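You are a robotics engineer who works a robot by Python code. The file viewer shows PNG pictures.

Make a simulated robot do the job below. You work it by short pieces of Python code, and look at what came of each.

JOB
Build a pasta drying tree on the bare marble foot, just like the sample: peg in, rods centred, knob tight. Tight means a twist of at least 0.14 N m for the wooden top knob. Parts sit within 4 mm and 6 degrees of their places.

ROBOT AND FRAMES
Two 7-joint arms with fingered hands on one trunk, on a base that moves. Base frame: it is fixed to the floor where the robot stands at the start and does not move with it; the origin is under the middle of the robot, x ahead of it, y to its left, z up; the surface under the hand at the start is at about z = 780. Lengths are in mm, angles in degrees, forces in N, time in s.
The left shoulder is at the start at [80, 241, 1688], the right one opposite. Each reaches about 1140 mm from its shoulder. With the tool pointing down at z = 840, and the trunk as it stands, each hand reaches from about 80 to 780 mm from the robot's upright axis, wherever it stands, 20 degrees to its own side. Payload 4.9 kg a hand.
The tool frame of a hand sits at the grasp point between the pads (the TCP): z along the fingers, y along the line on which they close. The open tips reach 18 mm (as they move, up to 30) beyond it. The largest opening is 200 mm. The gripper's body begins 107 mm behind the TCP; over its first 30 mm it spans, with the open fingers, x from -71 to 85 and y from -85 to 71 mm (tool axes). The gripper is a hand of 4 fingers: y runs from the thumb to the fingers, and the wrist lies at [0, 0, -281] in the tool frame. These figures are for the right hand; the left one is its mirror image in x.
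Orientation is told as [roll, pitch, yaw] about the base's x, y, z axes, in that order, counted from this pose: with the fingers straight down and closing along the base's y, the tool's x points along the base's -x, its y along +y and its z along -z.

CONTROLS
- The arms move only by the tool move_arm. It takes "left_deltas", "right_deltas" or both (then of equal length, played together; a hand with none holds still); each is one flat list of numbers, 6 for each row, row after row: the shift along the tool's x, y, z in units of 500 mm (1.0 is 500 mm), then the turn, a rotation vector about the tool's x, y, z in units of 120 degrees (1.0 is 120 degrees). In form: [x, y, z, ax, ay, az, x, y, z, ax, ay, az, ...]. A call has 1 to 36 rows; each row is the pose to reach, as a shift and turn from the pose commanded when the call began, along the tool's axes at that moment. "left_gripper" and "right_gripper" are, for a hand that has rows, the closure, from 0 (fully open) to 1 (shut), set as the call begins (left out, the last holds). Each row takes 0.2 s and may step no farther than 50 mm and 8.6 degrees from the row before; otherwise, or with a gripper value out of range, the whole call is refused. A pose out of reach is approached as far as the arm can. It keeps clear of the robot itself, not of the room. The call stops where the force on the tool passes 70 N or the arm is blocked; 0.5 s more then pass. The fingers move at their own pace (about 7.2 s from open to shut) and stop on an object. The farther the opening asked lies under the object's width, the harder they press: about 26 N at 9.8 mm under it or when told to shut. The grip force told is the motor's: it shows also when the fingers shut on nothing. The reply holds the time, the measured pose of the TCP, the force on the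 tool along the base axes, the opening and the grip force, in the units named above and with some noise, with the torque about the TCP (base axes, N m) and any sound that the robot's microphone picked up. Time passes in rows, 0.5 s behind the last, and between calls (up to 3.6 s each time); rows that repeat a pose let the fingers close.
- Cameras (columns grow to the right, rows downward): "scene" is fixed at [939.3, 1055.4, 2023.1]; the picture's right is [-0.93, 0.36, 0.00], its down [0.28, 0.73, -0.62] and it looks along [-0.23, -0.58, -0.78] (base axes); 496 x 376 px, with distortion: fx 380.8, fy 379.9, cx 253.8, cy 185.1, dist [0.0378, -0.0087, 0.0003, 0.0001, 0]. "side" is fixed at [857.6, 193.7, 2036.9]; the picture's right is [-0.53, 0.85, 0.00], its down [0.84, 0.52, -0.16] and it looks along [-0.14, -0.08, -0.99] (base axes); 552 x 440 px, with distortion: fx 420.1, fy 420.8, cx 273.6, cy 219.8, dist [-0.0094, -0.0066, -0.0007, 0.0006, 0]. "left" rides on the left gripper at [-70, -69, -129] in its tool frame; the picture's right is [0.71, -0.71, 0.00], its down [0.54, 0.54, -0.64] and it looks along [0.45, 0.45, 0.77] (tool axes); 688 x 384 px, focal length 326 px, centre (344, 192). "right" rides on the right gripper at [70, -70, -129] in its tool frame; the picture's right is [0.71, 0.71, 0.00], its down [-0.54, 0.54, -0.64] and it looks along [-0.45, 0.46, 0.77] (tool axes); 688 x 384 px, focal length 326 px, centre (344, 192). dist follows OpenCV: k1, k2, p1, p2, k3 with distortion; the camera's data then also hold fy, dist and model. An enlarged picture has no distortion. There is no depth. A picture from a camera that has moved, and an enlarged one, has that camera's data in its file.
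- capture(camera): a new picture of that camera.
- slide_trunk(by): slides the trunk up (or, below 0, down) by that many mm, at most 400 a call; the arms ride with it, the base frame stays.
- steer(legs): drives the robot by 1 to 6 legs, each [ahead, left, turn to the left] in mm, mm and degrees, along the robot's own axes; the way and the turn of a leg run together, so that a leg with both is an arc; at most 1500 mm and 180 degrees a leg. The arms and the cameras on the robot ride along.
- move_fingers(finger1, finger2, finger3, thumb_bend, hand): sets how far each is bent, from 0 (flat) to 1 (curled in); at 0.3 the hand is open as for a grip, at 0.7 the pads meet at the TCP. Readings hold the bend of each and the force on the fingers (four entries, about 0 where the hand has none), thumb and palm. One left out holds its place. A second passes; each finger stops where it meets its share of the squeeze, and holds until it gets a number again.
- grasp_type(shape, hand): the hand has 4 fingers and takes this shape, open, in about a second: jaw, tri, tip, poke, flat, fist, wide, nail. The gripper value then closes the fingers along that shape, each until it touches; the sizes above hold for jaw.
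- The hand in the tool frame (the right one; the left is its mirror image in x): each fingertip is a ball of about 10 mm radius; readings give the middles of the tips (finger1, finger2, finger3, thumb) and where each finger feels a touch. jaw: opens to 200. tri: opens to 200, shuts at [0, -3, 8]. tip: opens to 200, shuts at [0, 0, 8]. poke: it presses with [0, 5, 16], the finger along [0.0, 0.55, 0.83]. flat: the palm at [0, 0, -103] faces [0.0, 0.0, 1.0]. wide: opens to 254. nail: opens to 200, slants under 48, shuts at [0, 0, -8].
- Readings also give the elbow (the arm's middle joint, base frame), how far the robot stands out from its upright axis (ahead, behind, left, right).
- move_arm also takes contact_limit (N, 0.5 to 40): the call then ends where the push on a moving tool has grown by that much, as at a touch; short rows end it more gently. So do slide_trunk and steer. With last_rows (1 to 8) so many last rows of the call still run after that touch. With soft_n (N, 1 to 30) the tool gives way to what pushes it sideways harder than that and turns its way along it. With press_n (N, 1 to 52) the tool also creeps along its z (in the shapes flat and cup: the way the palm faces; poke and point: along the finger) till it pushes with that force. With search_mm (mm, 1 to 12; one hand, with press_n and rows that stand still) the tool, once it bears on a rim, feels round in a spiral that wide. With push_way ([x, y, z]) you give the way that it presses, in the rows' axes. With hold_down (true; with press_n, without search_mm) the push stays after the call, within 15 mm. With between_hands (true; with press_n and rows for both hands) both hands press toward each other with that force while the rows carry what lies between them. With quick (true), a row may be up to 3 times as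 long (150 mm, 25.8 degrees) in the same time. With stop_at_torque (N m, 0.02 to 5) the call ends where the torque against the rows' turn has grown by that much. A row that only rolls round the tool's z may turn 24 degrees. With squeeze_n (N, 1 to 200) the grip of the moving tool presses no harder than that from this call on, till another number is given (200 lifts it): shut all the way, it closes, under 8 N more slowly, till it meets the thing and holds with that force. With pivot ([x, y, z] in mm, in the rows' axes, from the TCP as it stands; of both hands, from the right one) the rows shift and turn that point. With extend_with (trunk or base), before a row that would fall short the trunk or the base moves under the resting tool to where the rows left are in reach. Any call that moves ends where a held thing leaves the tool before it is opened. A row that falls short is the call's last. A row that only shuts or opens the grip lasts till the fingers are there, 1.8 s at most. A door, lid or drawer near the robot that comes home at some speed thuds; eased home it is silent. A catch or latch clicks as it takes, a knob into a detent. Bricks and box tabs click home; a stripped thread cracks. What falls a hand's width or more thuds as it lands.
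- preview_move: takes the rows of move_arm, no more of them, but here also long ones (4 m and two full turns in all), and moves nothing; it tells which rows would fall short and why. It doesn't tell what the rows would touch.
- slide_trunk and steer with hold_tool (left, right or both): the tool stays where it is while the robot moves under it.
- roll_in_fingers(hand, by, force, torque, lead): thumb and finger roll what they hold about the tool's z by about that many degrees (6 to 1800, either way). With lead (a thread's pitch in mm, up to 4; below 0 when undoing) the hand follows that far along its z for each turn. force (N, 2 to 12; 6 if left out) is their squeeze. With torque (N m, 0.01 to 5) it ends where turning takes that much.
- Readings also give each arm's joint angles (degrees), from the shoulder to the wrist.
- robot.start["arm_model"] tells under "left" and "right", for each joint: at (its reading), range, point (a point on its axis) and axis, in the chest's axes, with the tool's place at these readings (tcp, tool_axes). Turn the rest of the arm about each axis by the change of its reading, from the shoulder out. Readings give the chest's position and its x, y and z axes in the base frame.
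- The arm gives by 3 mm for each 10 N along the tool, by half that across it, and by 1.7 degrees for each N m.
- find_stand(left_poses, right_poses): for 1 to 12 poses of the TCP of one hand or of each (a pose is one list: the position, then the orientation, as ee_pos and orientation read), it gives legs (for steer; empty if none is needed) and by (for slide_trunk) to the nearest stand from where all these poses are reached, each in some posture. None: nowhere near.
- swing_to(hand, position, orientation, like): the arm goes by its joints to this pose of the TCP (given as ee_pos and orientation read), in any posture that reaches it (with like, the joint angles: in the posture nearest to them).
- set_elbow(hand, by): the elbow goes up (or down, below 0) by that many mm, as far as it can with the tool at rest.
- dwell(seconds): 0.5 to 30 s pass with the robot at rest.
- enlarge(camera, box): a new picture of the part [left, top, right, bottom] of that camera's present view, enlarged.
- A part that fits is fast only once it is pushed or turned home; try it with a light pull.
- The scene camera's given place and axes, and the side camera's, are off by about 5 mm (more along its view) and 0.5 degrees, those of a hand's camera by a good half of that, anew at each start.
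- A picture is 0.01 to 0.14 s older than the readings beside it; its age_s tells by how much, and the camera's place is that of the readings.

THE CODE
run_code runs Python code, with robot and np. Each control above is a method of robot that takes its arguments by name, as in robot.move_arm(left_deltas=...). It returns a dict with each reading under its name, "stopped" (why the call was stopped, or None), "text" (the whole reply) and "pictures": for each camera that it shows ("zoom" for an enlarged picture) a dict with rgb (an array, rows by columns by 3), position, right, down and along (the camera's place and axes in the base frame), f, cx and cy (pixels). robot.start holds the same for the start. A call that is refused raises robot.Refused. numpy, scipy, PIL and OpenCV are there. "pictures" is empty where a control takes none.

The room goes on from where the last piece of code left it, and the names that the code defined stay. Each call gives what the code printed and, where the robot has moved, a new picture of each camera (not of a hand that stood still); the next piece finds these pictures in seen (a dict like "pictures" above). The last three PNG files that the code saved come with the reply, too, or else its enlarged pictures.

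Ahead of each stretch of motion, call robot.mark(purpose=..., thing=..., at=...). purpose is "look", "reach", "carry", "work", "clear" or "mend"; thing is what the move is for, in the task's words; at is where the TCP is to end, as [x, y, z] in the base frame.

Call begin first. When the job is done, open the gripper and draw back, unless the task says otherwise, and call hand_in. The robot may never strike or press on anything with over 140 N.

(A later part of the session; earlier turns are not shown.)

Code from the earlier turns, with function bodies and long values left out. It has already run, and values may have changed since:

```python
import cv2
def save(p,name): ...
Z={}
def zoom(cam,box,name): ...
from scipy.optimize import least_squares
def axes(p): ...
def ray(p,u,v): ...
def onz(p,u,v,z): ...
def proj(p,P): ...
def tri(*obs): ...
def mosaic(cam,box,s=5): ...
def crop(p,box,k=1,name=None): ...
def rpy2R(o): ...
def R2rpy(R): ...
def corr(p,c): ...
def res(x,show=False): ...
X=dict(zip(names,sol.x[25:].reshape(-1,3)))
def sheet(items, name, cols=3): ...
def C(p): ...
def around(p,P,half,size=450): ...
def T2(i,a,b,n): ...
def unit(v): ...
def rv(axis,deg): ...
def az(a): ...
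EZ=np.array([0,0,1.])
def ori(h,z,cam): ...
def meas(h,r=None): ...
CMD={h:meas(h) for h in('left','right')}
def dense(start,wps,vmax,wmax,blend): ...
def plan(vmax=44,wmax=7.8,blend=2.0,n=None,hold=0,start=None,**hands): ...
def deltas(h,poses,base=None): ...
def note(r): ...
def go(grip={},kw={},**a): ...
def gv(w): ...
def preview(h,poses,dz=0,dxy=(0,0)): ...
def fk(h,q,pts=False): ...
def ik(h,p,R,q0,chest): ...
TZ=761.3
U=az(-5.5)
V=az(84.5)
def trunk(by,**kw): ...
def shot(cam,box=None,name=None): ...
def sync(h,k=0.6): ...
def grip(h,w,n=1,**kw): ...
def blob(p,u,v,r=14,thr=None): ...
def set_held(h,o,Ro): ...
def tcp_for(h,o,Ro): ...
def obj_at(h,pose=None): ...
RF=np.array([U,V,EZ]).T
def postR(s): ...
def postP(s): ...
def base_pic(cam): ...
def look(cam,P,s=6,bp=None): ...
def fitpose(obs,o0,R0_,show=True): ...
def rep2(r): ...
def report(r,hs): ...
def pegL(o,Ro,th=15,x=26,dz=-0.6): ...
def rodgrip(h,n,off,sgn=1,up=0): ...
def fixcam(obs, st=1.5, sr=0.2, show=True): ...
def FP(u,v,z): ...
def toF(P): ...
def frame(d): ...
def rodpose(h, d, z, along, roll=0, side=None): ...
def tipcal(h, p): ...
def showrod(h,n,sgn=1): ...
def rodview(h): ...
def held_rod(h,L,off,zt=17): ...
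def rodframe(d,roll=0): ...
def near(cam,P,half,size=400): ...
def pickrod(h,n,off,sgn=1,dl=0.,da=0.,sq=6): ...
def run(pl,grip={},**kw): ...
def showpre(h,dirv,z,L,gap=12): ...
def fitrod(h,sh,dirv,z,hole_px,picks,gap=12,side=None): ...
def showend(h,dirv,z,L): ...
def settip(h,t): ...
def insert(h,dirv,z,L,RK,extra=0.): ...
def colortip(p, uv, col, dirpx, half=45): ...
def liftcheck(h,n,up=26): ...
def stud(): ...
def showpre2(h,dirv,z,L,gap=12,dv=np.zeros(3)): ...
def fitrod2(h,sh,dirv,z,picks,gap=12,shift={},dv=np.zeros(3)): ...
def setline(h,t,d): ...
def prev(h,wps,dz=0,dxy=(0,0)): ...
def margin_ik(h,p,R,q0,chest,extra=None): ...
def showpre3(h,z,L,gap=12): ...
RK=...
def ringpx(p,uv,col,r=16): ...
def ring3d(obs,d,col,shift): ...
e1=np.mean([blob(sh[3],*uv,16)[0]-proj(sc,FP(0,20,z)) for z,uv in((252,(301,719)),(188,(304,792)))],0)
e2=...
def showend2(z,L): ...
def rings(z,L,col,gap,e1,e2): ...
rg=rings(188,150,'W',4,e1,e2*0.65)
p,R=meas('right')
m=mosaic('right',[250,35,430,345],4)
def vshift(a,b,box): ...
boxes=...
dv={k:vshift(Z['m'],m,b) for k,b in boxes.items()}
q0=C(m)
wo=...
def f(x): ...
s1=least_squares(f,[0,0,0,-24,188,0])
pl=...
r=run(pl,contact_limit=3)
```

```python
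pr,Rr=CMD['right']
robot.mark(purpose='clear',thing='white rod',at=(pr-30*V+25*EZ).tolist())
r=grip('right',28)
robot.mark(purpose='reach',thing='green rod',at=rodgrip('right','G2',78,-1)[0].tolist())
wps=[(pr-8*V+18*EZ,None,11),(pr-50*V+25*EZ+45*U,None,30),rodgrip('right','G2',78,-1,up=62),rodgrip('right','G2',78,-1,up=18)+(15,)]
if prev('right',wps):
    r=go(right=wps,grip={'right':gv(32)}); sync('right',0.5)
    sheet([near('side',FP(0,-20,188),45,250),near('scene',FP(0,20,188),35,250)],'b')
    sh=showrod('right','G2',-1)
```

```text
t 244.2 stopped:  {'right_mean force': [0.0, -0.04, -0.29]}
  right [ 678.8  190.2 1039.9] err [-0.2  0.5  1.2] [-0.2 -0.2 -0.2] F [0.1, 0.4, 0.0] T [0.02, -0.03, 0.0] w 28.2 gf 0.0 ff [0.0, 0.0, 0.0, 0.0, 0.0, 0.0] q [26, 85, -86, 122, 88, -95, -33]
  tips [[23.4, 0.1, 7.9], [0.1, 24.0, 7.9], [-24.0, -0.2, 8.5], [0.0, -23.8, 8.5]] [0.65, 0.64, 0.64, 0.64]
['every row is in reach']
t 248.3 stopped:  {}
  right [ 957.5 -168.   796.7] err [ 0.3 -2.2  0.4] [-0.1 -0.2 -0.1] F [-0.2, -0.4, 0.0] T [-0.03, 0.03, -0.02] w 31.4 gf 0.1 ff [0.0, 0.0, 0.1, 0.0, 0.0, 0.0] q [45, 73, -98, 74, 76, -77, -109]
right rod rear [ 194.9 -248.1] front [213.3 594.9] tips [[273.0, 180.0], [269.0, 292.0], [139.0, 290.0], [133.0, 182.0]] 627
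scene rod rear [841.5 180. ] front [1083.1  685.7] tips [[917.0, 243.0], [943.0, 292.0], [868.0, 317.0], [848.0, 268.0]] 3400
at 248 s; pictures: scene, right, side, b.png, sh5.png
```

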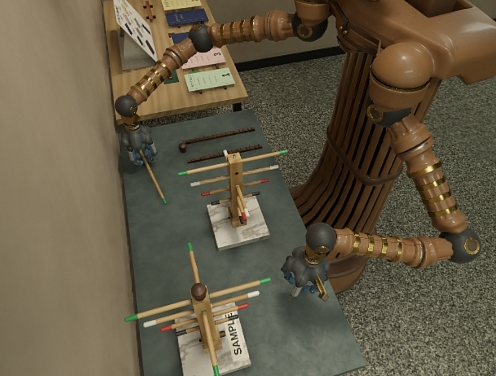

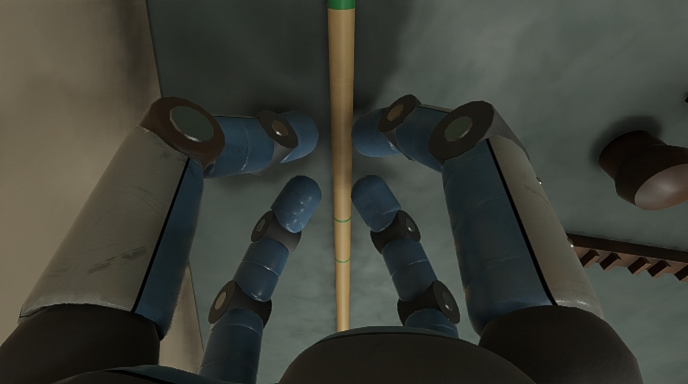

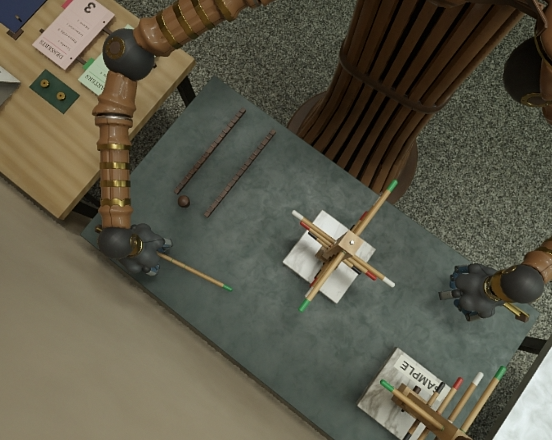

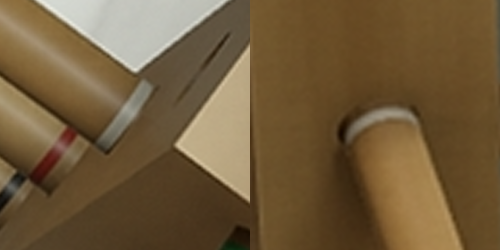

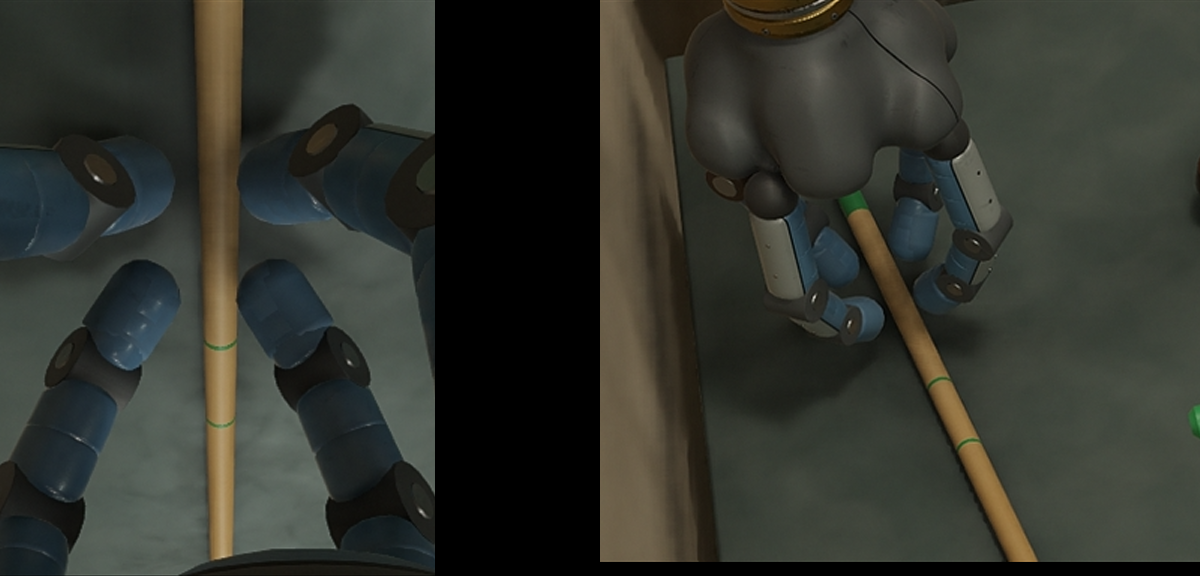

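```python
ok=pickrod('right','G2',78,sgn=-1,dl=3.3,sq=7); print(ok)
if ok:
    RK=frame(V)
    robot.mark(purpose='carry',thing='green rod',at=tcp_for('right',FP(0,-26,252),RK)[0].tolist())
    t,sh=liftcheck('right','G2')
    if np.linalg.norm(t-obj_at('right')[0])<14:
        settip('right',t-2.5*EZ)
        wps=[(CMD['right'][0]+[-20,8,45],None,26),tcp_for('right',FP(38,-48,252),RK)+(34,)]
        if prev('right',wps):
            r=go(right=wps,wmax=6.5); sync('right',0.5)
            P0=FP(38,-48,252)
            sh=sheet([crop(shot('right',[290,60,390,384]),[254,0,434,384],1),look('scene',P0-60*V),look('side',P0-70*V)],'sh5',3)
            for q in sh: print(q['cam'],'tip',proj(C(q),P0),'band',proj(C(q),P0-30*V),'ring1',proj(C(q),P0-158*V),'ring2',proj(C(q),P0-202*V))
            sb=sheet([near('scene',P0-10*V,40,400),near('side',P0-10*V,50,400)],'b')
```

```text
t 250.6 stopped: stopped in row 9 (right hand): the force on the tool changed by as much as was asked; the commanded pose now l {}
  right [ 954.1 -166.6  779.6] err [ 0.1 -0.4  6.3] [-0.2 -0.2 -0.1] F [1.0, -0.6, 0.4] T [-0.02, 0.02, -0.02] w 31.5 gf 0.1 ff [0.0, 0.0, 0.0, 0.0, 0.0, 0.0] q [45, 72, -100, 73, 76, -76, -109]
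t 252.1 stopped:  {'right_mean force': [-0.17, 0.18, 1.53], 'right_touch': [[11.0, -2.9, 13.1], [-3.3, 10.0, 12.3], [-11.3, 4.2, 12.7], [4.9, -11.1, 11.7]]}
  right [ 954.8 -166.7  780.9] err [ 0.7 -0.1  1.3] [0. 0. 0.] F [0.0, -0.2, 2.6] T [0.02, 0.01, 0.02] w 16.2 gf 4.6 ff [3.4, 3.5, 2.7, 0.0, 3.6, 0.1] q [45, 72, -100, 73, 76, -76, -109]
  tips [[14.4, 0.3, 6.1], [1.2, 14.9, 6.7], [-15.2, -0.6, 5.8], [-0.8, -15.9, 7.5]] [0.69, 0.69, 0.69, 0.67]
True
t 253.8 stopped:  {'right_touch': [[9.3, -1.1, 12.7], [-0.6, 10.1, 14.3], [-11.3, 3.0, 14.8], [3.7, -10.7, 11.7]]}
  right [ 955.1 -167.5  806. ] err [ 1.  -0.9  0.4] [-0. -0. -0.] F [0.4, -0.5, -0.9] T [-0.01, 0.01, -0.01] w 16.9 gf 7.1 ff [4.1, 4.1, 3.4, 0.0, 3.8, 0.1] q [45, 74, -99, 75, 76, -78, -108]
scene tip expected [270.6 241.7] band middle [264.6 228.9] 551
side tip expected [921.1 267.2] band middle [898.7 256.6] 1125
tip [927.3  89.6 787.5] [0.1 0.1] [ 0.1 -0.1 -0.3]
tip moved by [ 0.1 -0.1 -2.8]
['every row is in reach']
t 257.2 stopped:  {'right_touch': [[11.0, -2.4, 14.2], [-1.2, 11.3, 15.1], [-11.2, 2.7, 16.4], [5.0, -10.4, 12.3]]}
  right [ 700.7  -26.5 1104.1] err [ 1.3 -0.2  0.9] [-0.1  0.2 -0. ] F [0.8, 0.2, -1.2] T [-0.04, 0.03, 0.0] w 16.9 gf 7.5 ff [5.4, 5.5, 4.5, 0.1, 4.1, 0.1] q [54, 90, -80, 129, 97, -97, -54]
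right tip [ 91.2 352.5] band [ 91.  337.5] ring1 [ 90.  245.5] ring2 [ 89.5 197.2]
scene tip [822.9 261.3] band [810.7 223.4] ring1 [762.6  72.9] ring2 [747.2  25. ]
side tip [1525.7  333.4] band [1462.   285.4] ring1 [1194.7   83.8] ring2 [1104.4   15.7]
at 257 s; pictures: scene, right, side, sh5.png, b.png
```

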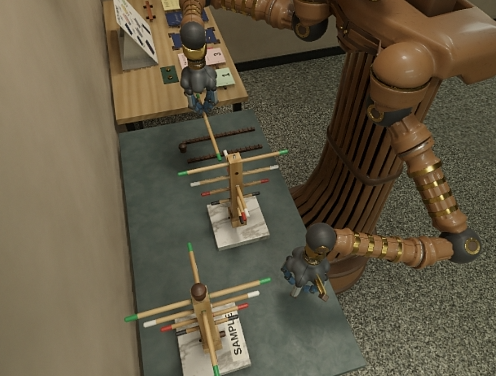

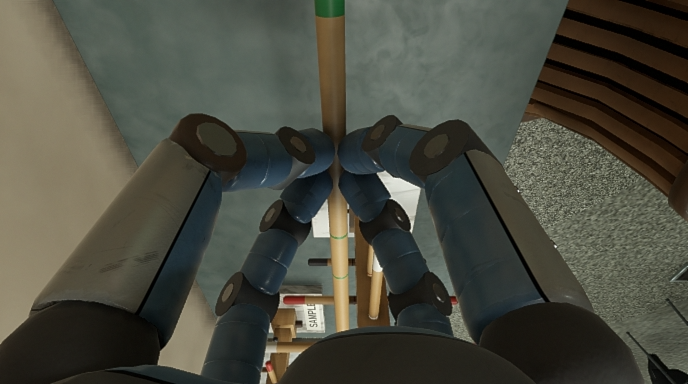

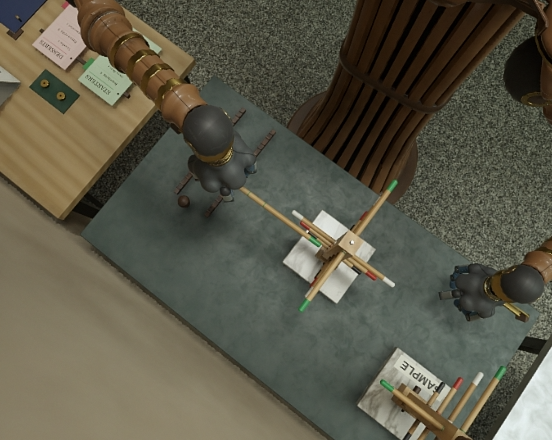

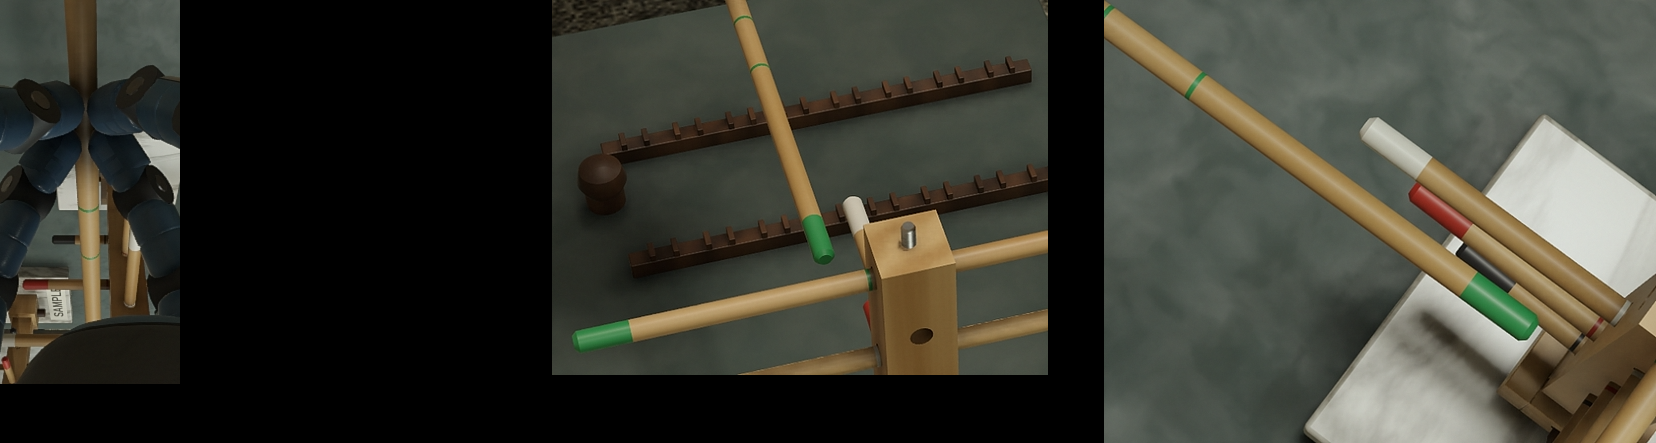

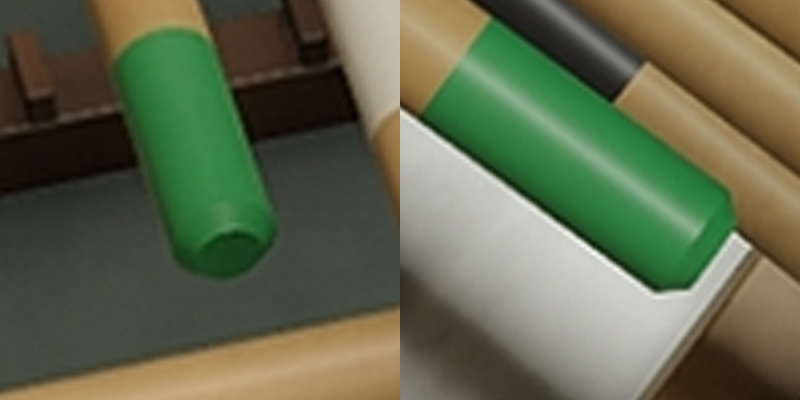

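```python
t,e=tri((C(sb[0]),*(np.array([228,254])-5*e1)),(C(sb[1]),*(np.array([714,257])-4*0.85*e2))); print(toF(t),e)
rr=[]
for a,b in(((1196,85),(759,67)),):
    P,e=ring3d([(sh[2],a),(sh[1],b)],V,'G',[e2*0.85,e1]); print(toF(P),e,np.linalg.norm(P-t)); rr.append(P)
p,R=CMD['right']; g=p+16.3*R[:,2]; print('grip',toF(g))
d=unit(unit(t-rr[0])+unit(t-g)); print(np.degrees(RF.T@d))
if np.linalg.norm(t-P0)<7:
    setline('right',t,d)
    r=go(right=[tcp_for('right',FP(4,-31,252),RK)+(14,),tcp_for('right',FP(-0.7,-25.5,252),RK)+(5,)],blend=1)
    print(toF(obj_at('right',meas('right'))[0]))
    rg=rings(252,180,'G',5.5,e1,e2*0.85)
    sheet([near('side',FP(0,-22,252),45,400)],'a');
```

```text
[ 37.6 -46.4 254.4] [0.2 0.2]
[  39.7 -204.8  254.3] [-0.2  0.3  0.5 -0.2] 158.4497341637492
grip [  38.6 -306.2  252.7]
[-0.5 57.3  0.2]
t 259.0 stopped:  {'right_touch': [[11.2, -1.5, 13.5], [-1.0, 10.8, 15.1], [-11.3, 2.8, 16.2], [5.2, -11.4, 12.1]]}
  right [ 662.1   -1.  1101.7] err [ 0.4  0.7 -0.5] [ 0.2  0.3 -0. ] F [1.2, -0.8, 0.0] T [-0.01, -0.04, -0.04] w 16.9 gf 7.2 ff [5.3, 5.5, 4.4, 0.0, 4.1, 0.0] q [53, 91, -80, 134, 98, -96, -46]
[ -0.3 -24.7 252.5]
ring 158 [  -0.9 -184.2  251.7] [-0.2  0.3  0.5 -0.2]
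ring 202 [  -0.5 -228.3  251.8] [-0.2  0.3  0.6 -0.2]
at 259 s; pictures: scene, right, side, a.png
```

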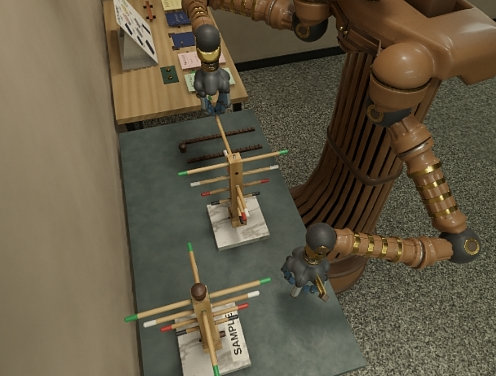

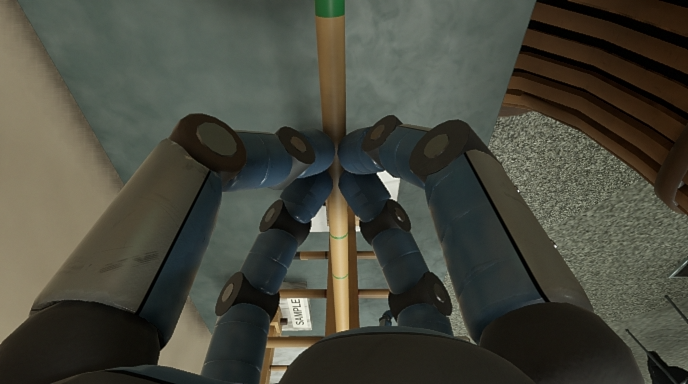

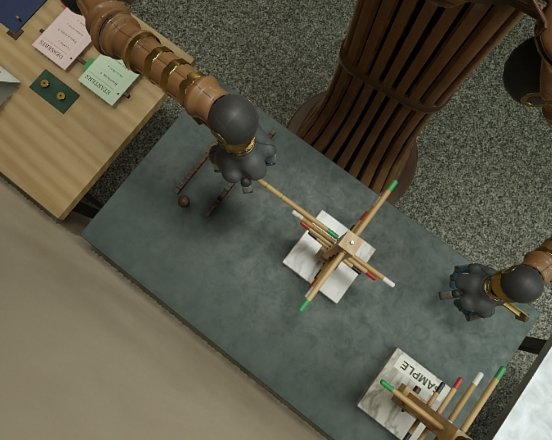

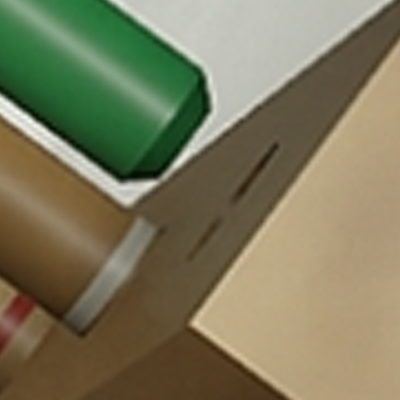

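```python
setline('right',FP(-1.4,-25.9,252.1),unit(V-0.002*U))
r=insert('right',V,252,180,RK,0); print(r['right_elbow'])
sh=showend2(252,180)
k=sheet([near('scene',X['knob'],45,360),near('side',X['knob'],50,360),near('scene',[918,672,1165],70,360),near('scene',FP(0,0,310),45,360)],'b',4)
```

```text
t 268.1 stopped:  {'right_touch': [[10.8, -2.0, 13.1], [-1.0, 10.7, 15.1], [-11.2, 3.4, 15.9], [3.5, -10.7, 13.0]]}
  right [ 682.8  202.8 1102.7] err [ 0.5 -0.4  0.6] [0.1 0.1 0.1] F [-1.4, 0.5, 0.0] T [-0.02, 0.01, 0.03] w 16.8 gf 6.6 ff [5.1, 5.6, 3.5, 0.1, 4.6, 0.0] q [24, 93, -83, 119, 96, -94, -32]
[  0.1 179.7 253. ]
[686.6, -217.2, 1347.8]
at 268 s; pictures: scene, right, side, sh5.png, b.png
```

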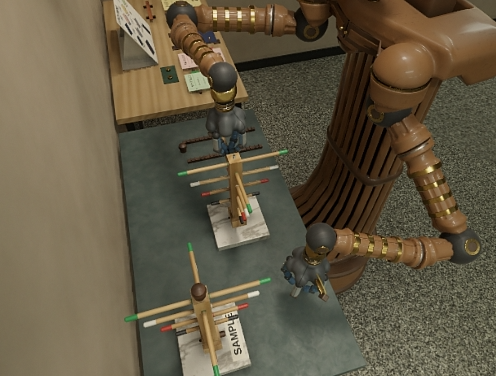

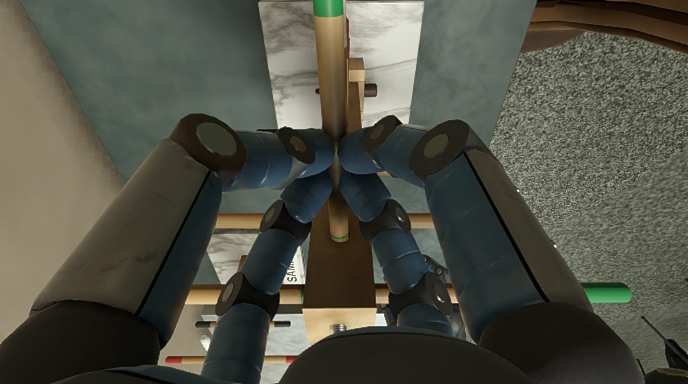

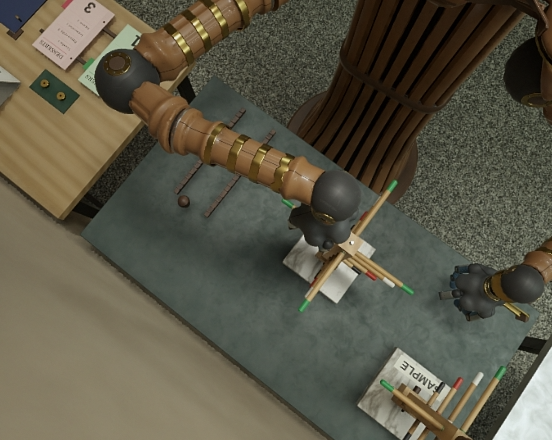

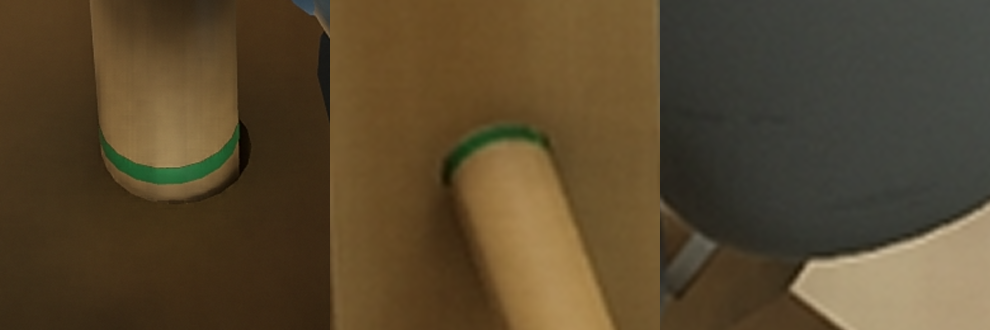

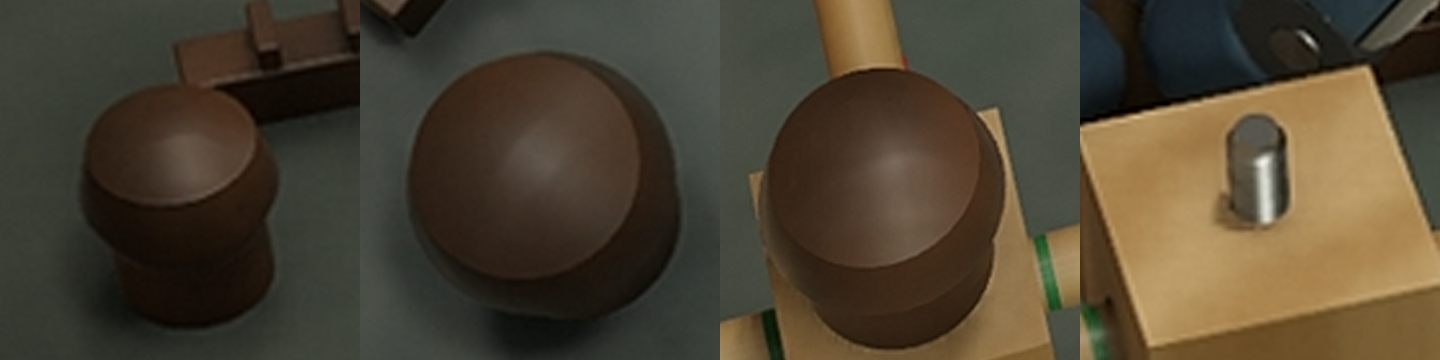

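```python
P,e=tri((C(k[0]),171,144),(C(k[1]),525,166)); print('rim',P,e, 'dia',np.linalg.norm(onz(C(k[1]),411,166,P[2])-onz(C(k[1]),640,166,P[2])))
KN=np.array([P[0],P[1],TZ]); tocam=unit((C(k[0])['position']-KN)*[1,1,0])
for rr_,z in((15,0),(15,14),(15,16),(18,25),(18,28)): print(rr_,z,proj(C(k[0]),KN+rr_*tocam+z*EZ),proj(C(k[0]),KN+rr_*np.cross(EZ,tocam)+z*EZ))
pr,Rr=CMD['right']; Rkn=ori('right',-EZ,az(-105))
robot.mark(purpose='clear',thing='green rod',at=(pr-30*V+25*EZ).tolist())
r=grip('right',28)
robot.mark(purpose='reach',thing='knob',at=(KN+36*EZ).tolist())
wps=[(pr-10*V+20*EZ,None,11),(pr-50*V+26*EZ+70*U,None,30),(KN+100*EZ,Rkn),(KN+68*EZ,Rkn,16)]
if prev('right',wps):
    r=go(right=wps,grip={'right':gv(58)}); sync('right',0.5)
    sheet([near('side',FP(0,-20,220),55,330),near('scene',FP(0,20,252),35,330)],'b')
    sh=sheet([shot('right',[230,60,450,260]),look('scene',KN+40*EZ)],'sh5'); p,R=meas('right')
    for q in sh: print('rim centre',proj(C(q),P),'tips',[proj(C(q),p+R@np.array(t)).round().tolist() for t in r['right_fingertips']])
```

```text
rim [ 783.5 -177.9  795.1] [0.1 0.1] dia 32.06728706780496
15 0 [207.7 323.1] [274.4 253.7]
15 14 [197.4 272.2] [264.7 202.8]
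15 16 [196.  264.9] [263.3 195.4]
18 25 [191.6 243. ] [272.7 159.5]
18 28 [189.3 231.9] [270.6 148.4]
t 269.1 stopped:  {'right_mean force': [-0.11, 0.16, -0.26]}
  right [ 682.8  202.9 1102.8] err [ 0.5 -0.3  0.7] [0.3 0.2 0.1] F [0.2, -0.2, 0.2] T [0.0, -0.02, 0.0] w 29.0 gf 0.1 ff [0.1, 0.0, 0.0, 0.0, 0.0, 0.0] q [24, 93, -83, 119, 96, -94, -32]
  tips [[24.2, 0.7, 7.5], [0.3, 24.2, 8.3], [-23.6, -0.2, 8.5], [0.3, -23.9, 7.8]] [0.64, 0.64, 0.65, 0.64]
['every row is in reach']
t 273.9 stopped:  {}
  right [ 783.8 -177.   829.9] err [0.3 0.9 0.6] [ 0.3 -0.3  0. ] F [-0.1, -0.4, 0.2] T [0.02, -0.02, -0.01] w 58.1 gf 0.0 ff [0.1, 0.1, 0.1, 0.1, 0.1, 0.0] q [65, 77, -107, 109, 72, -79, -72]
rim centre [338.8 153.3] tips [[448.0, 117.0], [430.0, 284.0], [248.0, 280.0], [223.0, 119.0]]
rim centre [933.9 192.1] tips [[965.0, 140.0], [966.0, 191.0], [892.0, 196.0], [892.0, 145.0]]
at 274 s; pictures: scene, right, side, b.png, sh5.png
```

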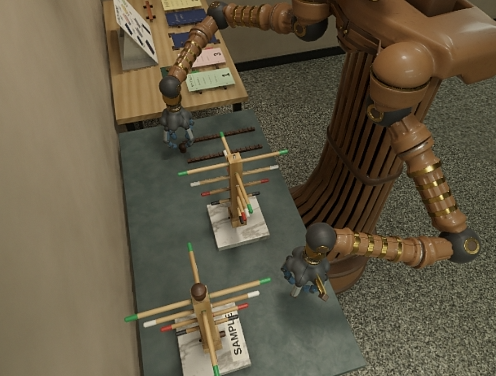

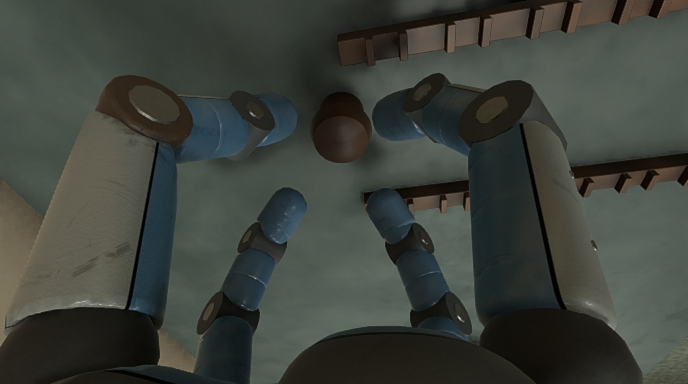

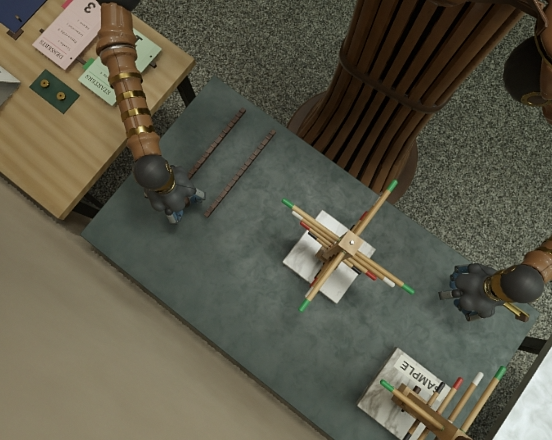

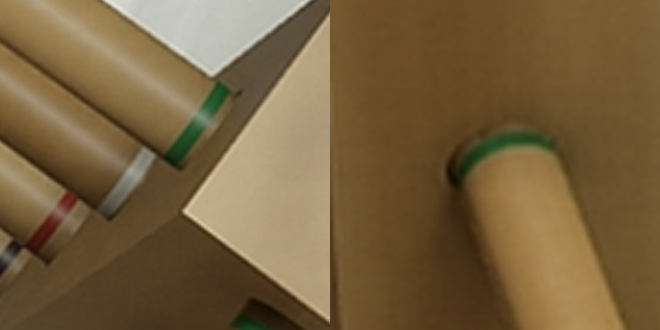

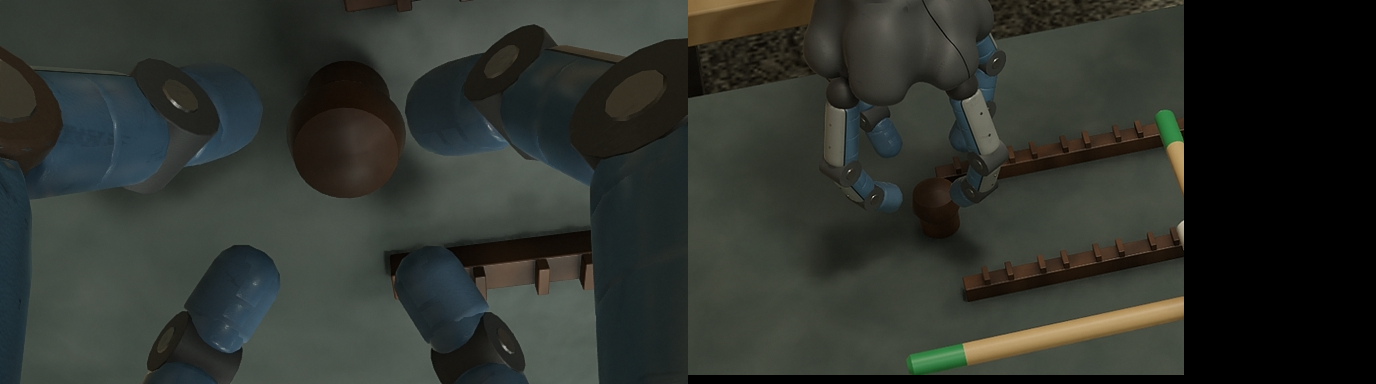

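```python
KN2=KN+2.7*az(165)
r=go(right=[(KN2+32.5*EZ,Rkn,9)],grip={'right':gv(50)})
r=grip('right',0,3,squeeze_n=5)
ok=min(np.array(r['right_finger forces'])[[0,1,2,4]])>1
sync('right',0.5); KH=CMD['right'][0][2]-(TZ-0.7); print('TCP over knob base',KH)
Rs=ori('right',-EZ,az(25))
wps=[(CMD['right'][0]+40*EZ,None,20),(FP(95,-270,300),ori('right',-EZ,az(-45))),(FP(8,-30,385),Rs),(FP(-2,0,318+20+KH),Rs,14)]
if ok and prev('right',wps):
    robot.mark(purpose='carry',thing='knob',at=FP(-2,0,318+KH).tolist())
    r=go(right=wps); print([v for k_,v in r.items() if 'allow' in k_],r['right_fingertips']); sync('right',0.5)
    sh=sheet([shot('right',[260,40,420,200]),look('scene',FP(0,0,335))],'sh5'); p,R=meas('right')
    for q in sh: print('stud top',proj(C(q),FP(-2,0,318)),'knob base',proj(C(q),p+KH*R[:,2]))
```

```text
t 275.6 stopped:  {}
  right [ 780.  -176.9  791. ] err [-0.9  0.3 -2.8] [ 0.3 -0.1  0.1] F [0.0, 0.1, -0.1] T [0.01, 0.02, -0.04] w 50.2 gf 0.0 ff [0.1, 0.0, 0.2, 0.0, 0.0, 0.0] q [65, 74, -109, 107, 69, -77, -73]
t 277.1 stopped:  {'right_mean force': [0.14, 0.04, 0.32], 'right_touch': [[19.2, -1.0, 7.4], [0.4, 17.1, 6.9], [-19.9, -0.2, 7.4], [-0.1, -20.0, 7.2]]}
  right [ 780.  -176.9  791.1] err [-0.9  0.3 -2.7] [ 0.3 -0.1  0.1] F [0.2, -0.4, -0.1] T [-0.03, 0.02, 0.01] w 36.2 gf 5.4 ff [4.0, 4.1, 4.0, 0.0, 3.9, 0.0] q [65, 74, -109, 107, 69, -77, -73]
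  tips [[26.3, -0.4, 8.2], [-0.6, 25.3, 8.0], [-26.6, 0.0, 7.2], [0.0, -28.0, 8.6]] [0.64, 0.64, 0.63, 0.62]
TCP over knob base 31.85000000000298
['every row is in reach']
t 282.9 stopped:  {'right_touch': [[19.3, -1.1, 6.8], [0.7, 17.3, 7.1], [-18.9, 0.2, 6.9], [-1.4, -19.8, 7.1]]}
  right [ 691.1  283.3 1205.1] err [2.2 0.8 0.6] [ 0.1  0.4 -0.4] F [-0.1, 0.4, 0.1] T [-0.03, -0.01, 0.02] w 36.0 gf 4.8 ff [4.3, 3.4, 4.4, 0.0, 4.2, 0.0] q [12, 100, -76, 106, 104, -100, -153]
[[330.0, -20.0]] [[26.3, -0.4, 8.2], [-0.6, 25.3, 8.0], [-26.6, 0.0, 7.2], [0.0, -28.0, 8.6]]
stud top [337.9 208.6] knob base [336.3 243.1]
stud top [942.  208.5] knob base [937.6 183.5]
at 283 s; pictures: scene, right, side, sh5.png
```

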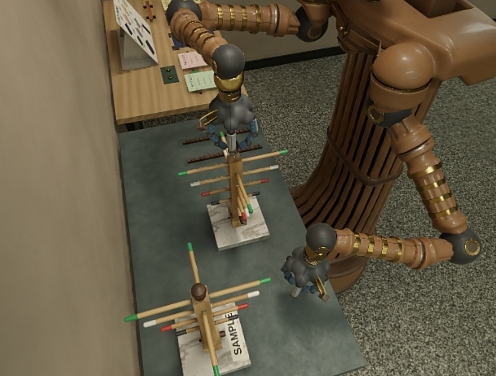

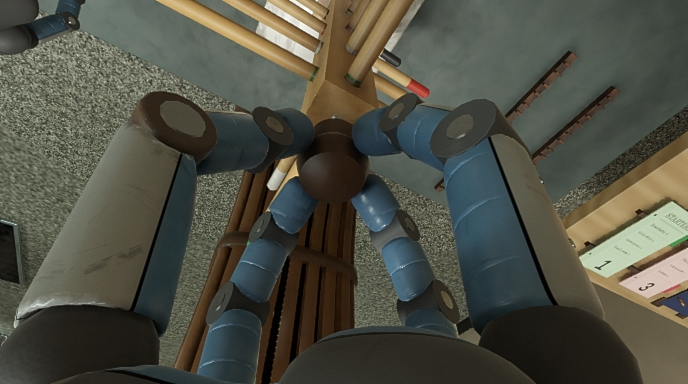

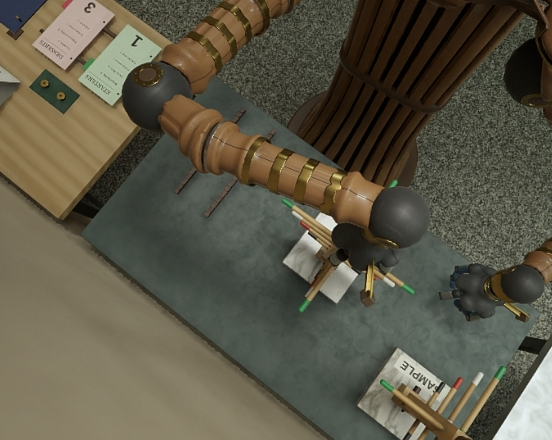

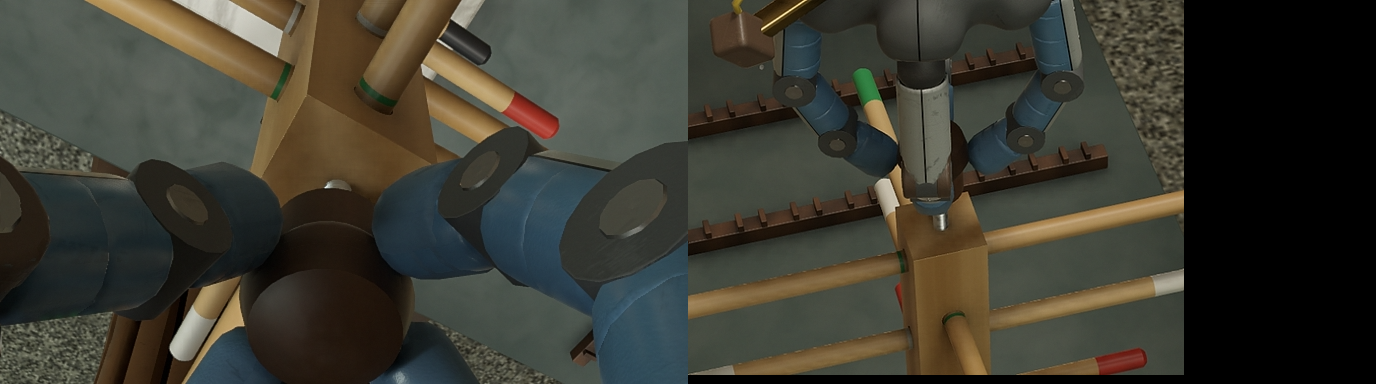

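```python
a=shot('right',[283,70,383,210]); b=near('scene',FP(-2,0,345),75,450); sh=sheet([crop(a,[194,0,494,384],2),b],'sh5')
for q in sh: print([proj(C(q),FP(*P)) for P in((-2,0,305),(18,20,305),(-2,0,338),(-2,0,361.5),(-2,0,372))],q['f'])
```

```text
[array([326.6, 258.2]), array([258.2,  31.4]), array([320.9, 406.1]), array([315.9, 537.8]), array([313.2, 606. ])] 1791.0
[array([834.1, 385.3]), array([751.3, 490.9]), array([827.5, 254.9]), array([822.7, 158.4]), array([820.4, 114.3])] 6833.400000000001
at 283 s; pictures: sh5.png
```

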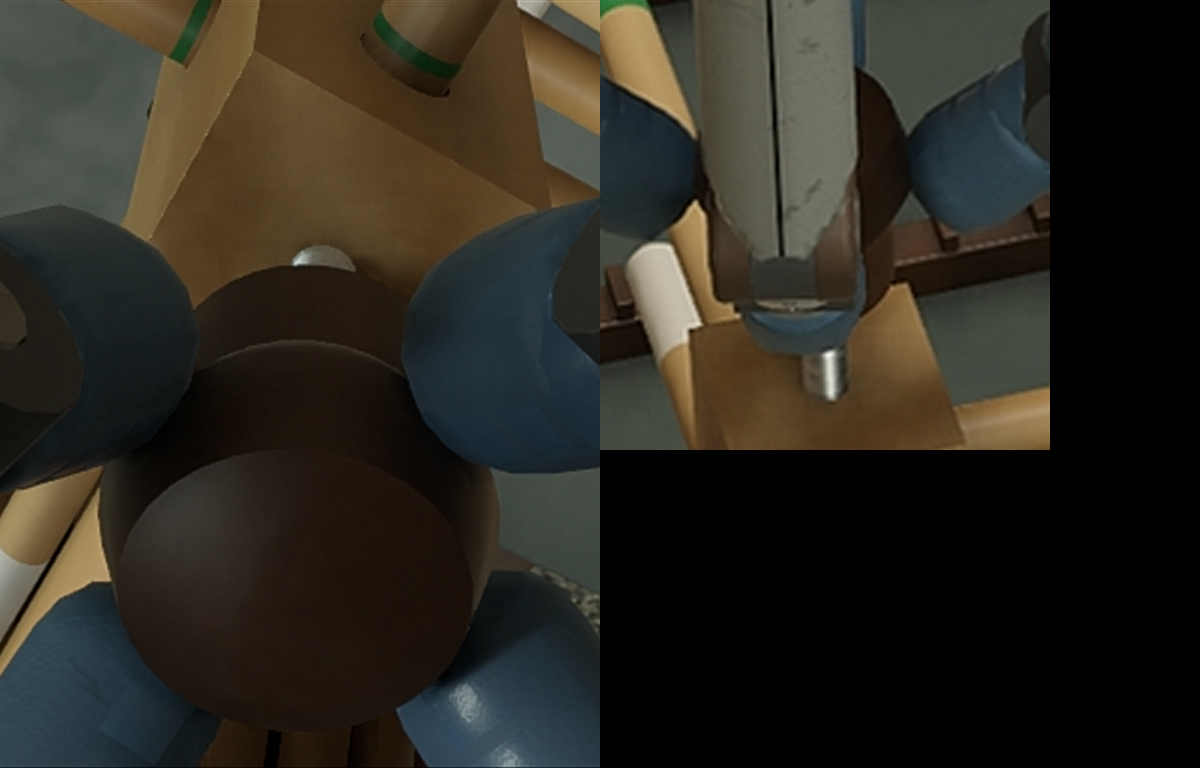

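```python
p0=CMD['right'][0]; dl=-(3.6*az(25)-1.0*az(-65))
r=go(right=[(p0+dl-13*EZ,Rs,5),(p0+dl-30*EZ,Rs,1.5)],blend=1,kw=dict(contact_limit=2.5))
print('knob base z over socket',toF(meas('right')[0])[2]-KH,r['right_fingertips'])
def knobview(name='sh5'):
    a=shot('right',[283,70,383,210]); b=near('scene',FP(-2,0,325),65,460); return sheet([crop(a,[164,0,524,384],1.2),b],name)
sh=knobview()
```

```text
t 287.0 stopped: stopped in row 16 (right hand): the force on the tool changed by as much as was asked; the commanded pose now  {'right_touch': [[19.2, -0.3, 7.1], [1.0, 17.4, 7.0], [-19.0, 1.5, 6.9], [-1.4, -19.8, 6.9]]}
  right [ 688.5  281.2 1174.1] err [ 1.3  0.7 -0.7] [-0.2 -0.2  0.2] F [-0.7, 0.1, 2.3] T [-0.02, 0.0, -0.01] w 35.9 gf 4.7 ff [4.1, 3.9, 4.2, 0.0, 4.0, 0.0] q [12, 98, -78, 108, 101, -98, -152]
knob base z over socket 307.5499999999969 [[26.3, -0.4, 8.2], [-0.6, 25.3, 8.0], [-26.6, 0.0, 7.2], [-0.2, -28.3, 7.2]]
at 287 s; pictures: scene, right, side, sh5.png
```

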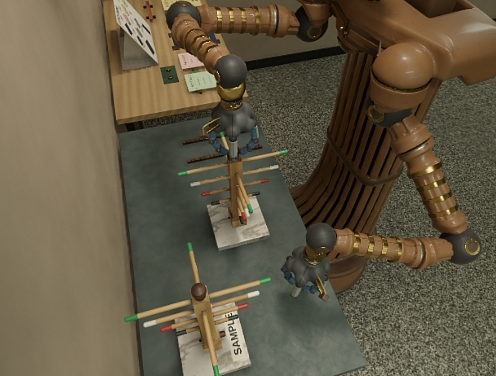

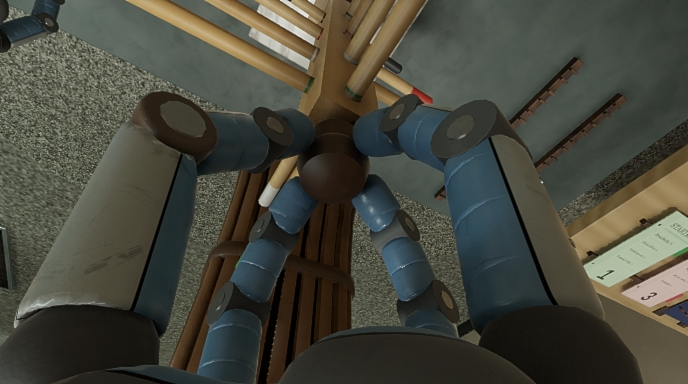

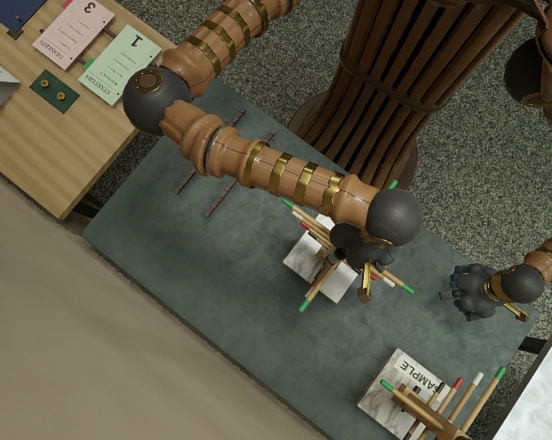

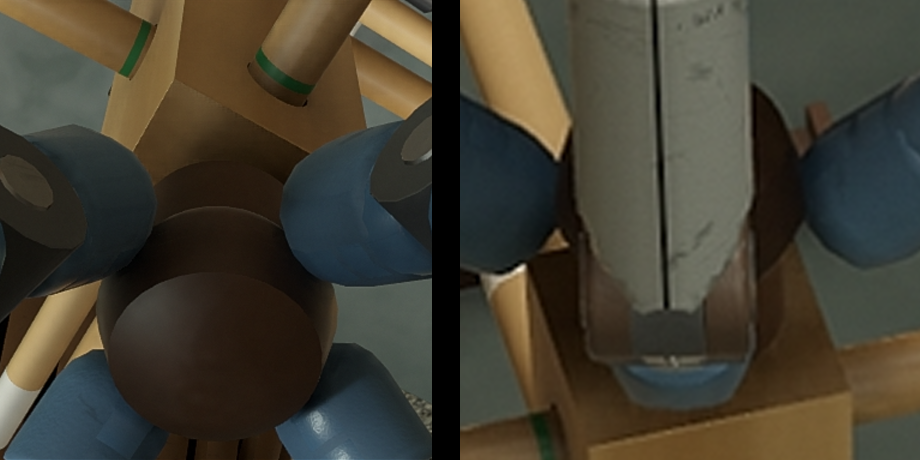

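```python
def turn(deg,step,dz=0.,ease=True,lead_in=0,**kw):
    p,R=CMD['right']; n=int(np.ceil(abs(deg)/step))+(1 if ease else 0); w=np.ones(n)
    if ease: w[0]=w[-1]=0.5
    s_=np.r_[np.zeros(lead_in),np.cumsum(w)/w.sum()]; g=kw.pop('grip',{})
    r=run({'right':[(p+dz*x*EZ,R@rv(EZ,deg*x)) for x in s_]},g,**kw); print('  base z',round(toF(meas('right')[0])[2]-KH,1),[v for k_,v in r.items() if 'allow' in k_],r['right_fingertips']); return r
robot.mark(purpose='work',thing='knob',at=CMD['right'][0].tolist())
r=turn(300,16,press_n=3,stop_at_torque=0.16)
sh=knobview()
```

```text
t 291.8 stopped:  {'right_touch': [[18.1, -1.1, 7.2], [0.6, 17.0, 7.0], [-19.5, 1.1, 7.8], [-1.0, -20.5, 6.7]]}
  right [ 688.7  281.1 1173.1] err [ 0.2 -0.1 -1. ] [ 0.   0.2 -0.2] F [-0.7, 0.6, 1.6] T [0.03, 0.03, 0.01] w 36.0 gf 4.8 ff [4.6, 3.8, 3.8, 0.0, 4.1, 0.0] q [14, 114, -90, 108, 112, -82, 143]
  base z 306.5 [[30.0, -320.0]] [[26.3, -0.4, 8.2], [-0.6, 25.3, 8.0], [-26.6, 0.0, 7.2], [-0.2, -28.3, 7.2]]
at 292 s; pictures: scene, right, side, sh5.png
```

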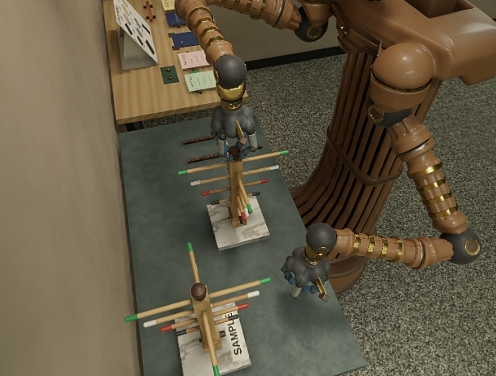

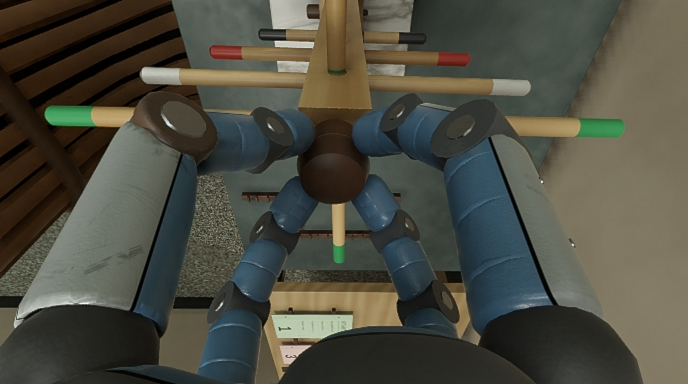

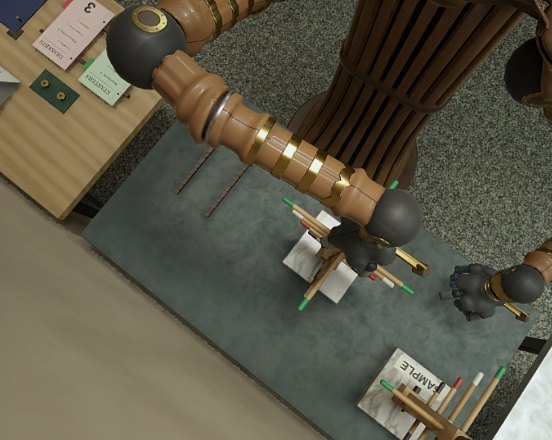

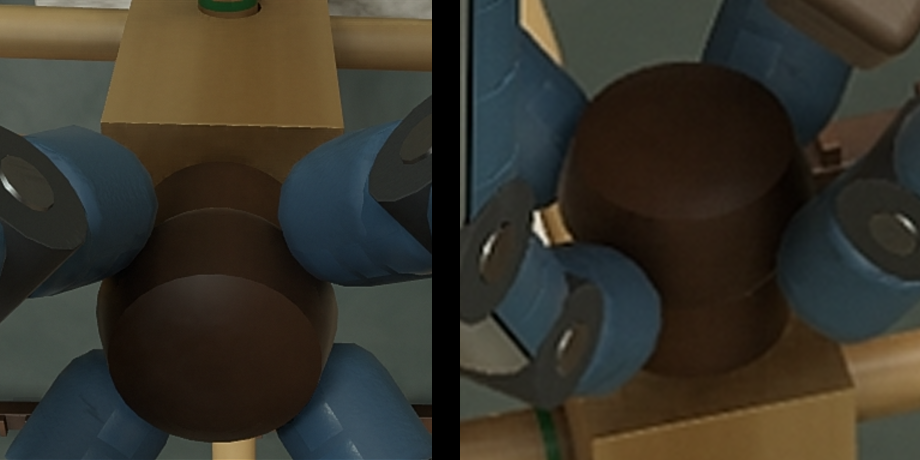

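```python
def rewind(sq=5):
    r=turn(-300,23,lead_in=3,grip={'right':gv(48)})
    return grip('right',0,2,squeeze_n=sq)
r=rewind()
r=turn(300,16,dz=-1.0,stop_at_torque=0.14)
sh=knobview()
```

```text
t 296.8 stopped:  {}
  right [ 688.3  281.3 1173.4] err [-0.4  0.2  0.3] [-0.3 -0.1 -0. ] F [-0.4, -0.2, -0.2] T [0.02, 0.01, -0.02] w 47.9 gf 0.0 ff [0.0, 0.0, 0.1, 0.1, 0.0, 0.0] q [12, 96, -76, 108, 100, -102, -152]
  base z 306.8 [[330.0, -20.0]] [[33.9, -0.5, 7.9], [0.4, 33.7, 9.0], [-33.3, 0.4, 8.7], [0.7, -33.0, 7.9]]
t 298.2 stopped:  {'right_mean force': [-0.17, 0.22, 0.15], 'right_touch': [[19.5, -0.8, 6.2], [-0.2, 18.5, 6.2], [-19.2, -1.5, 6.4], [-0.5, -20.7, 5.7]]}
  right [ 688.7  281.3 1172.6] err [ 0.   0.2 -0.5] [-0.2 -0.  -0.2] F [0.4, 0.0, -0.2] T [-0.02, -0.02, 0.01] w 36.3 gf 4.7 ff [4.4, 3.8, 3.9, 0.0, 3.9, 0.0] q [12, 96, -76, 108, 100, -102, -151]
  tips [[26.0, 0.0, 8.2], [0.0, 25.8, 6.5], [-26.0, 0.1, 8.0], [0.1, -28.3, 8.8]] [0.63, 0.64, 0.63, 0.62]
t 302.7 stopped:  {'right_touch': [[18.3, -1.0, 5.9], [0.0, 17.7, 4.9], [-19.0, -0.5, 6.5], [0.0, -20.2, 5.7]]}
  right [ 688.3  281.5 1171.5] err [-0.4  0.4 -0.6] [-0.3  0.  -0.1] F [0.5, -0.2, 0.2] T [0.02, 0.03, 0.03] w 35.9 gf 4.9 ff [4.1, 3.4, 4.1, 0.0, 4.1, 0.0] q [14, 110, -88, 108, 109, -87, 145]
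  base z 304.9 [[30.0, -320.0]] [[26.0, 0.0, 8.2], [0.2, 26.1, 8.1], [-25.9, -0.5, 8.2], [0.4, -26.9, 7.6]]
at 303 s; pictures: scene, side, sh5.png
```

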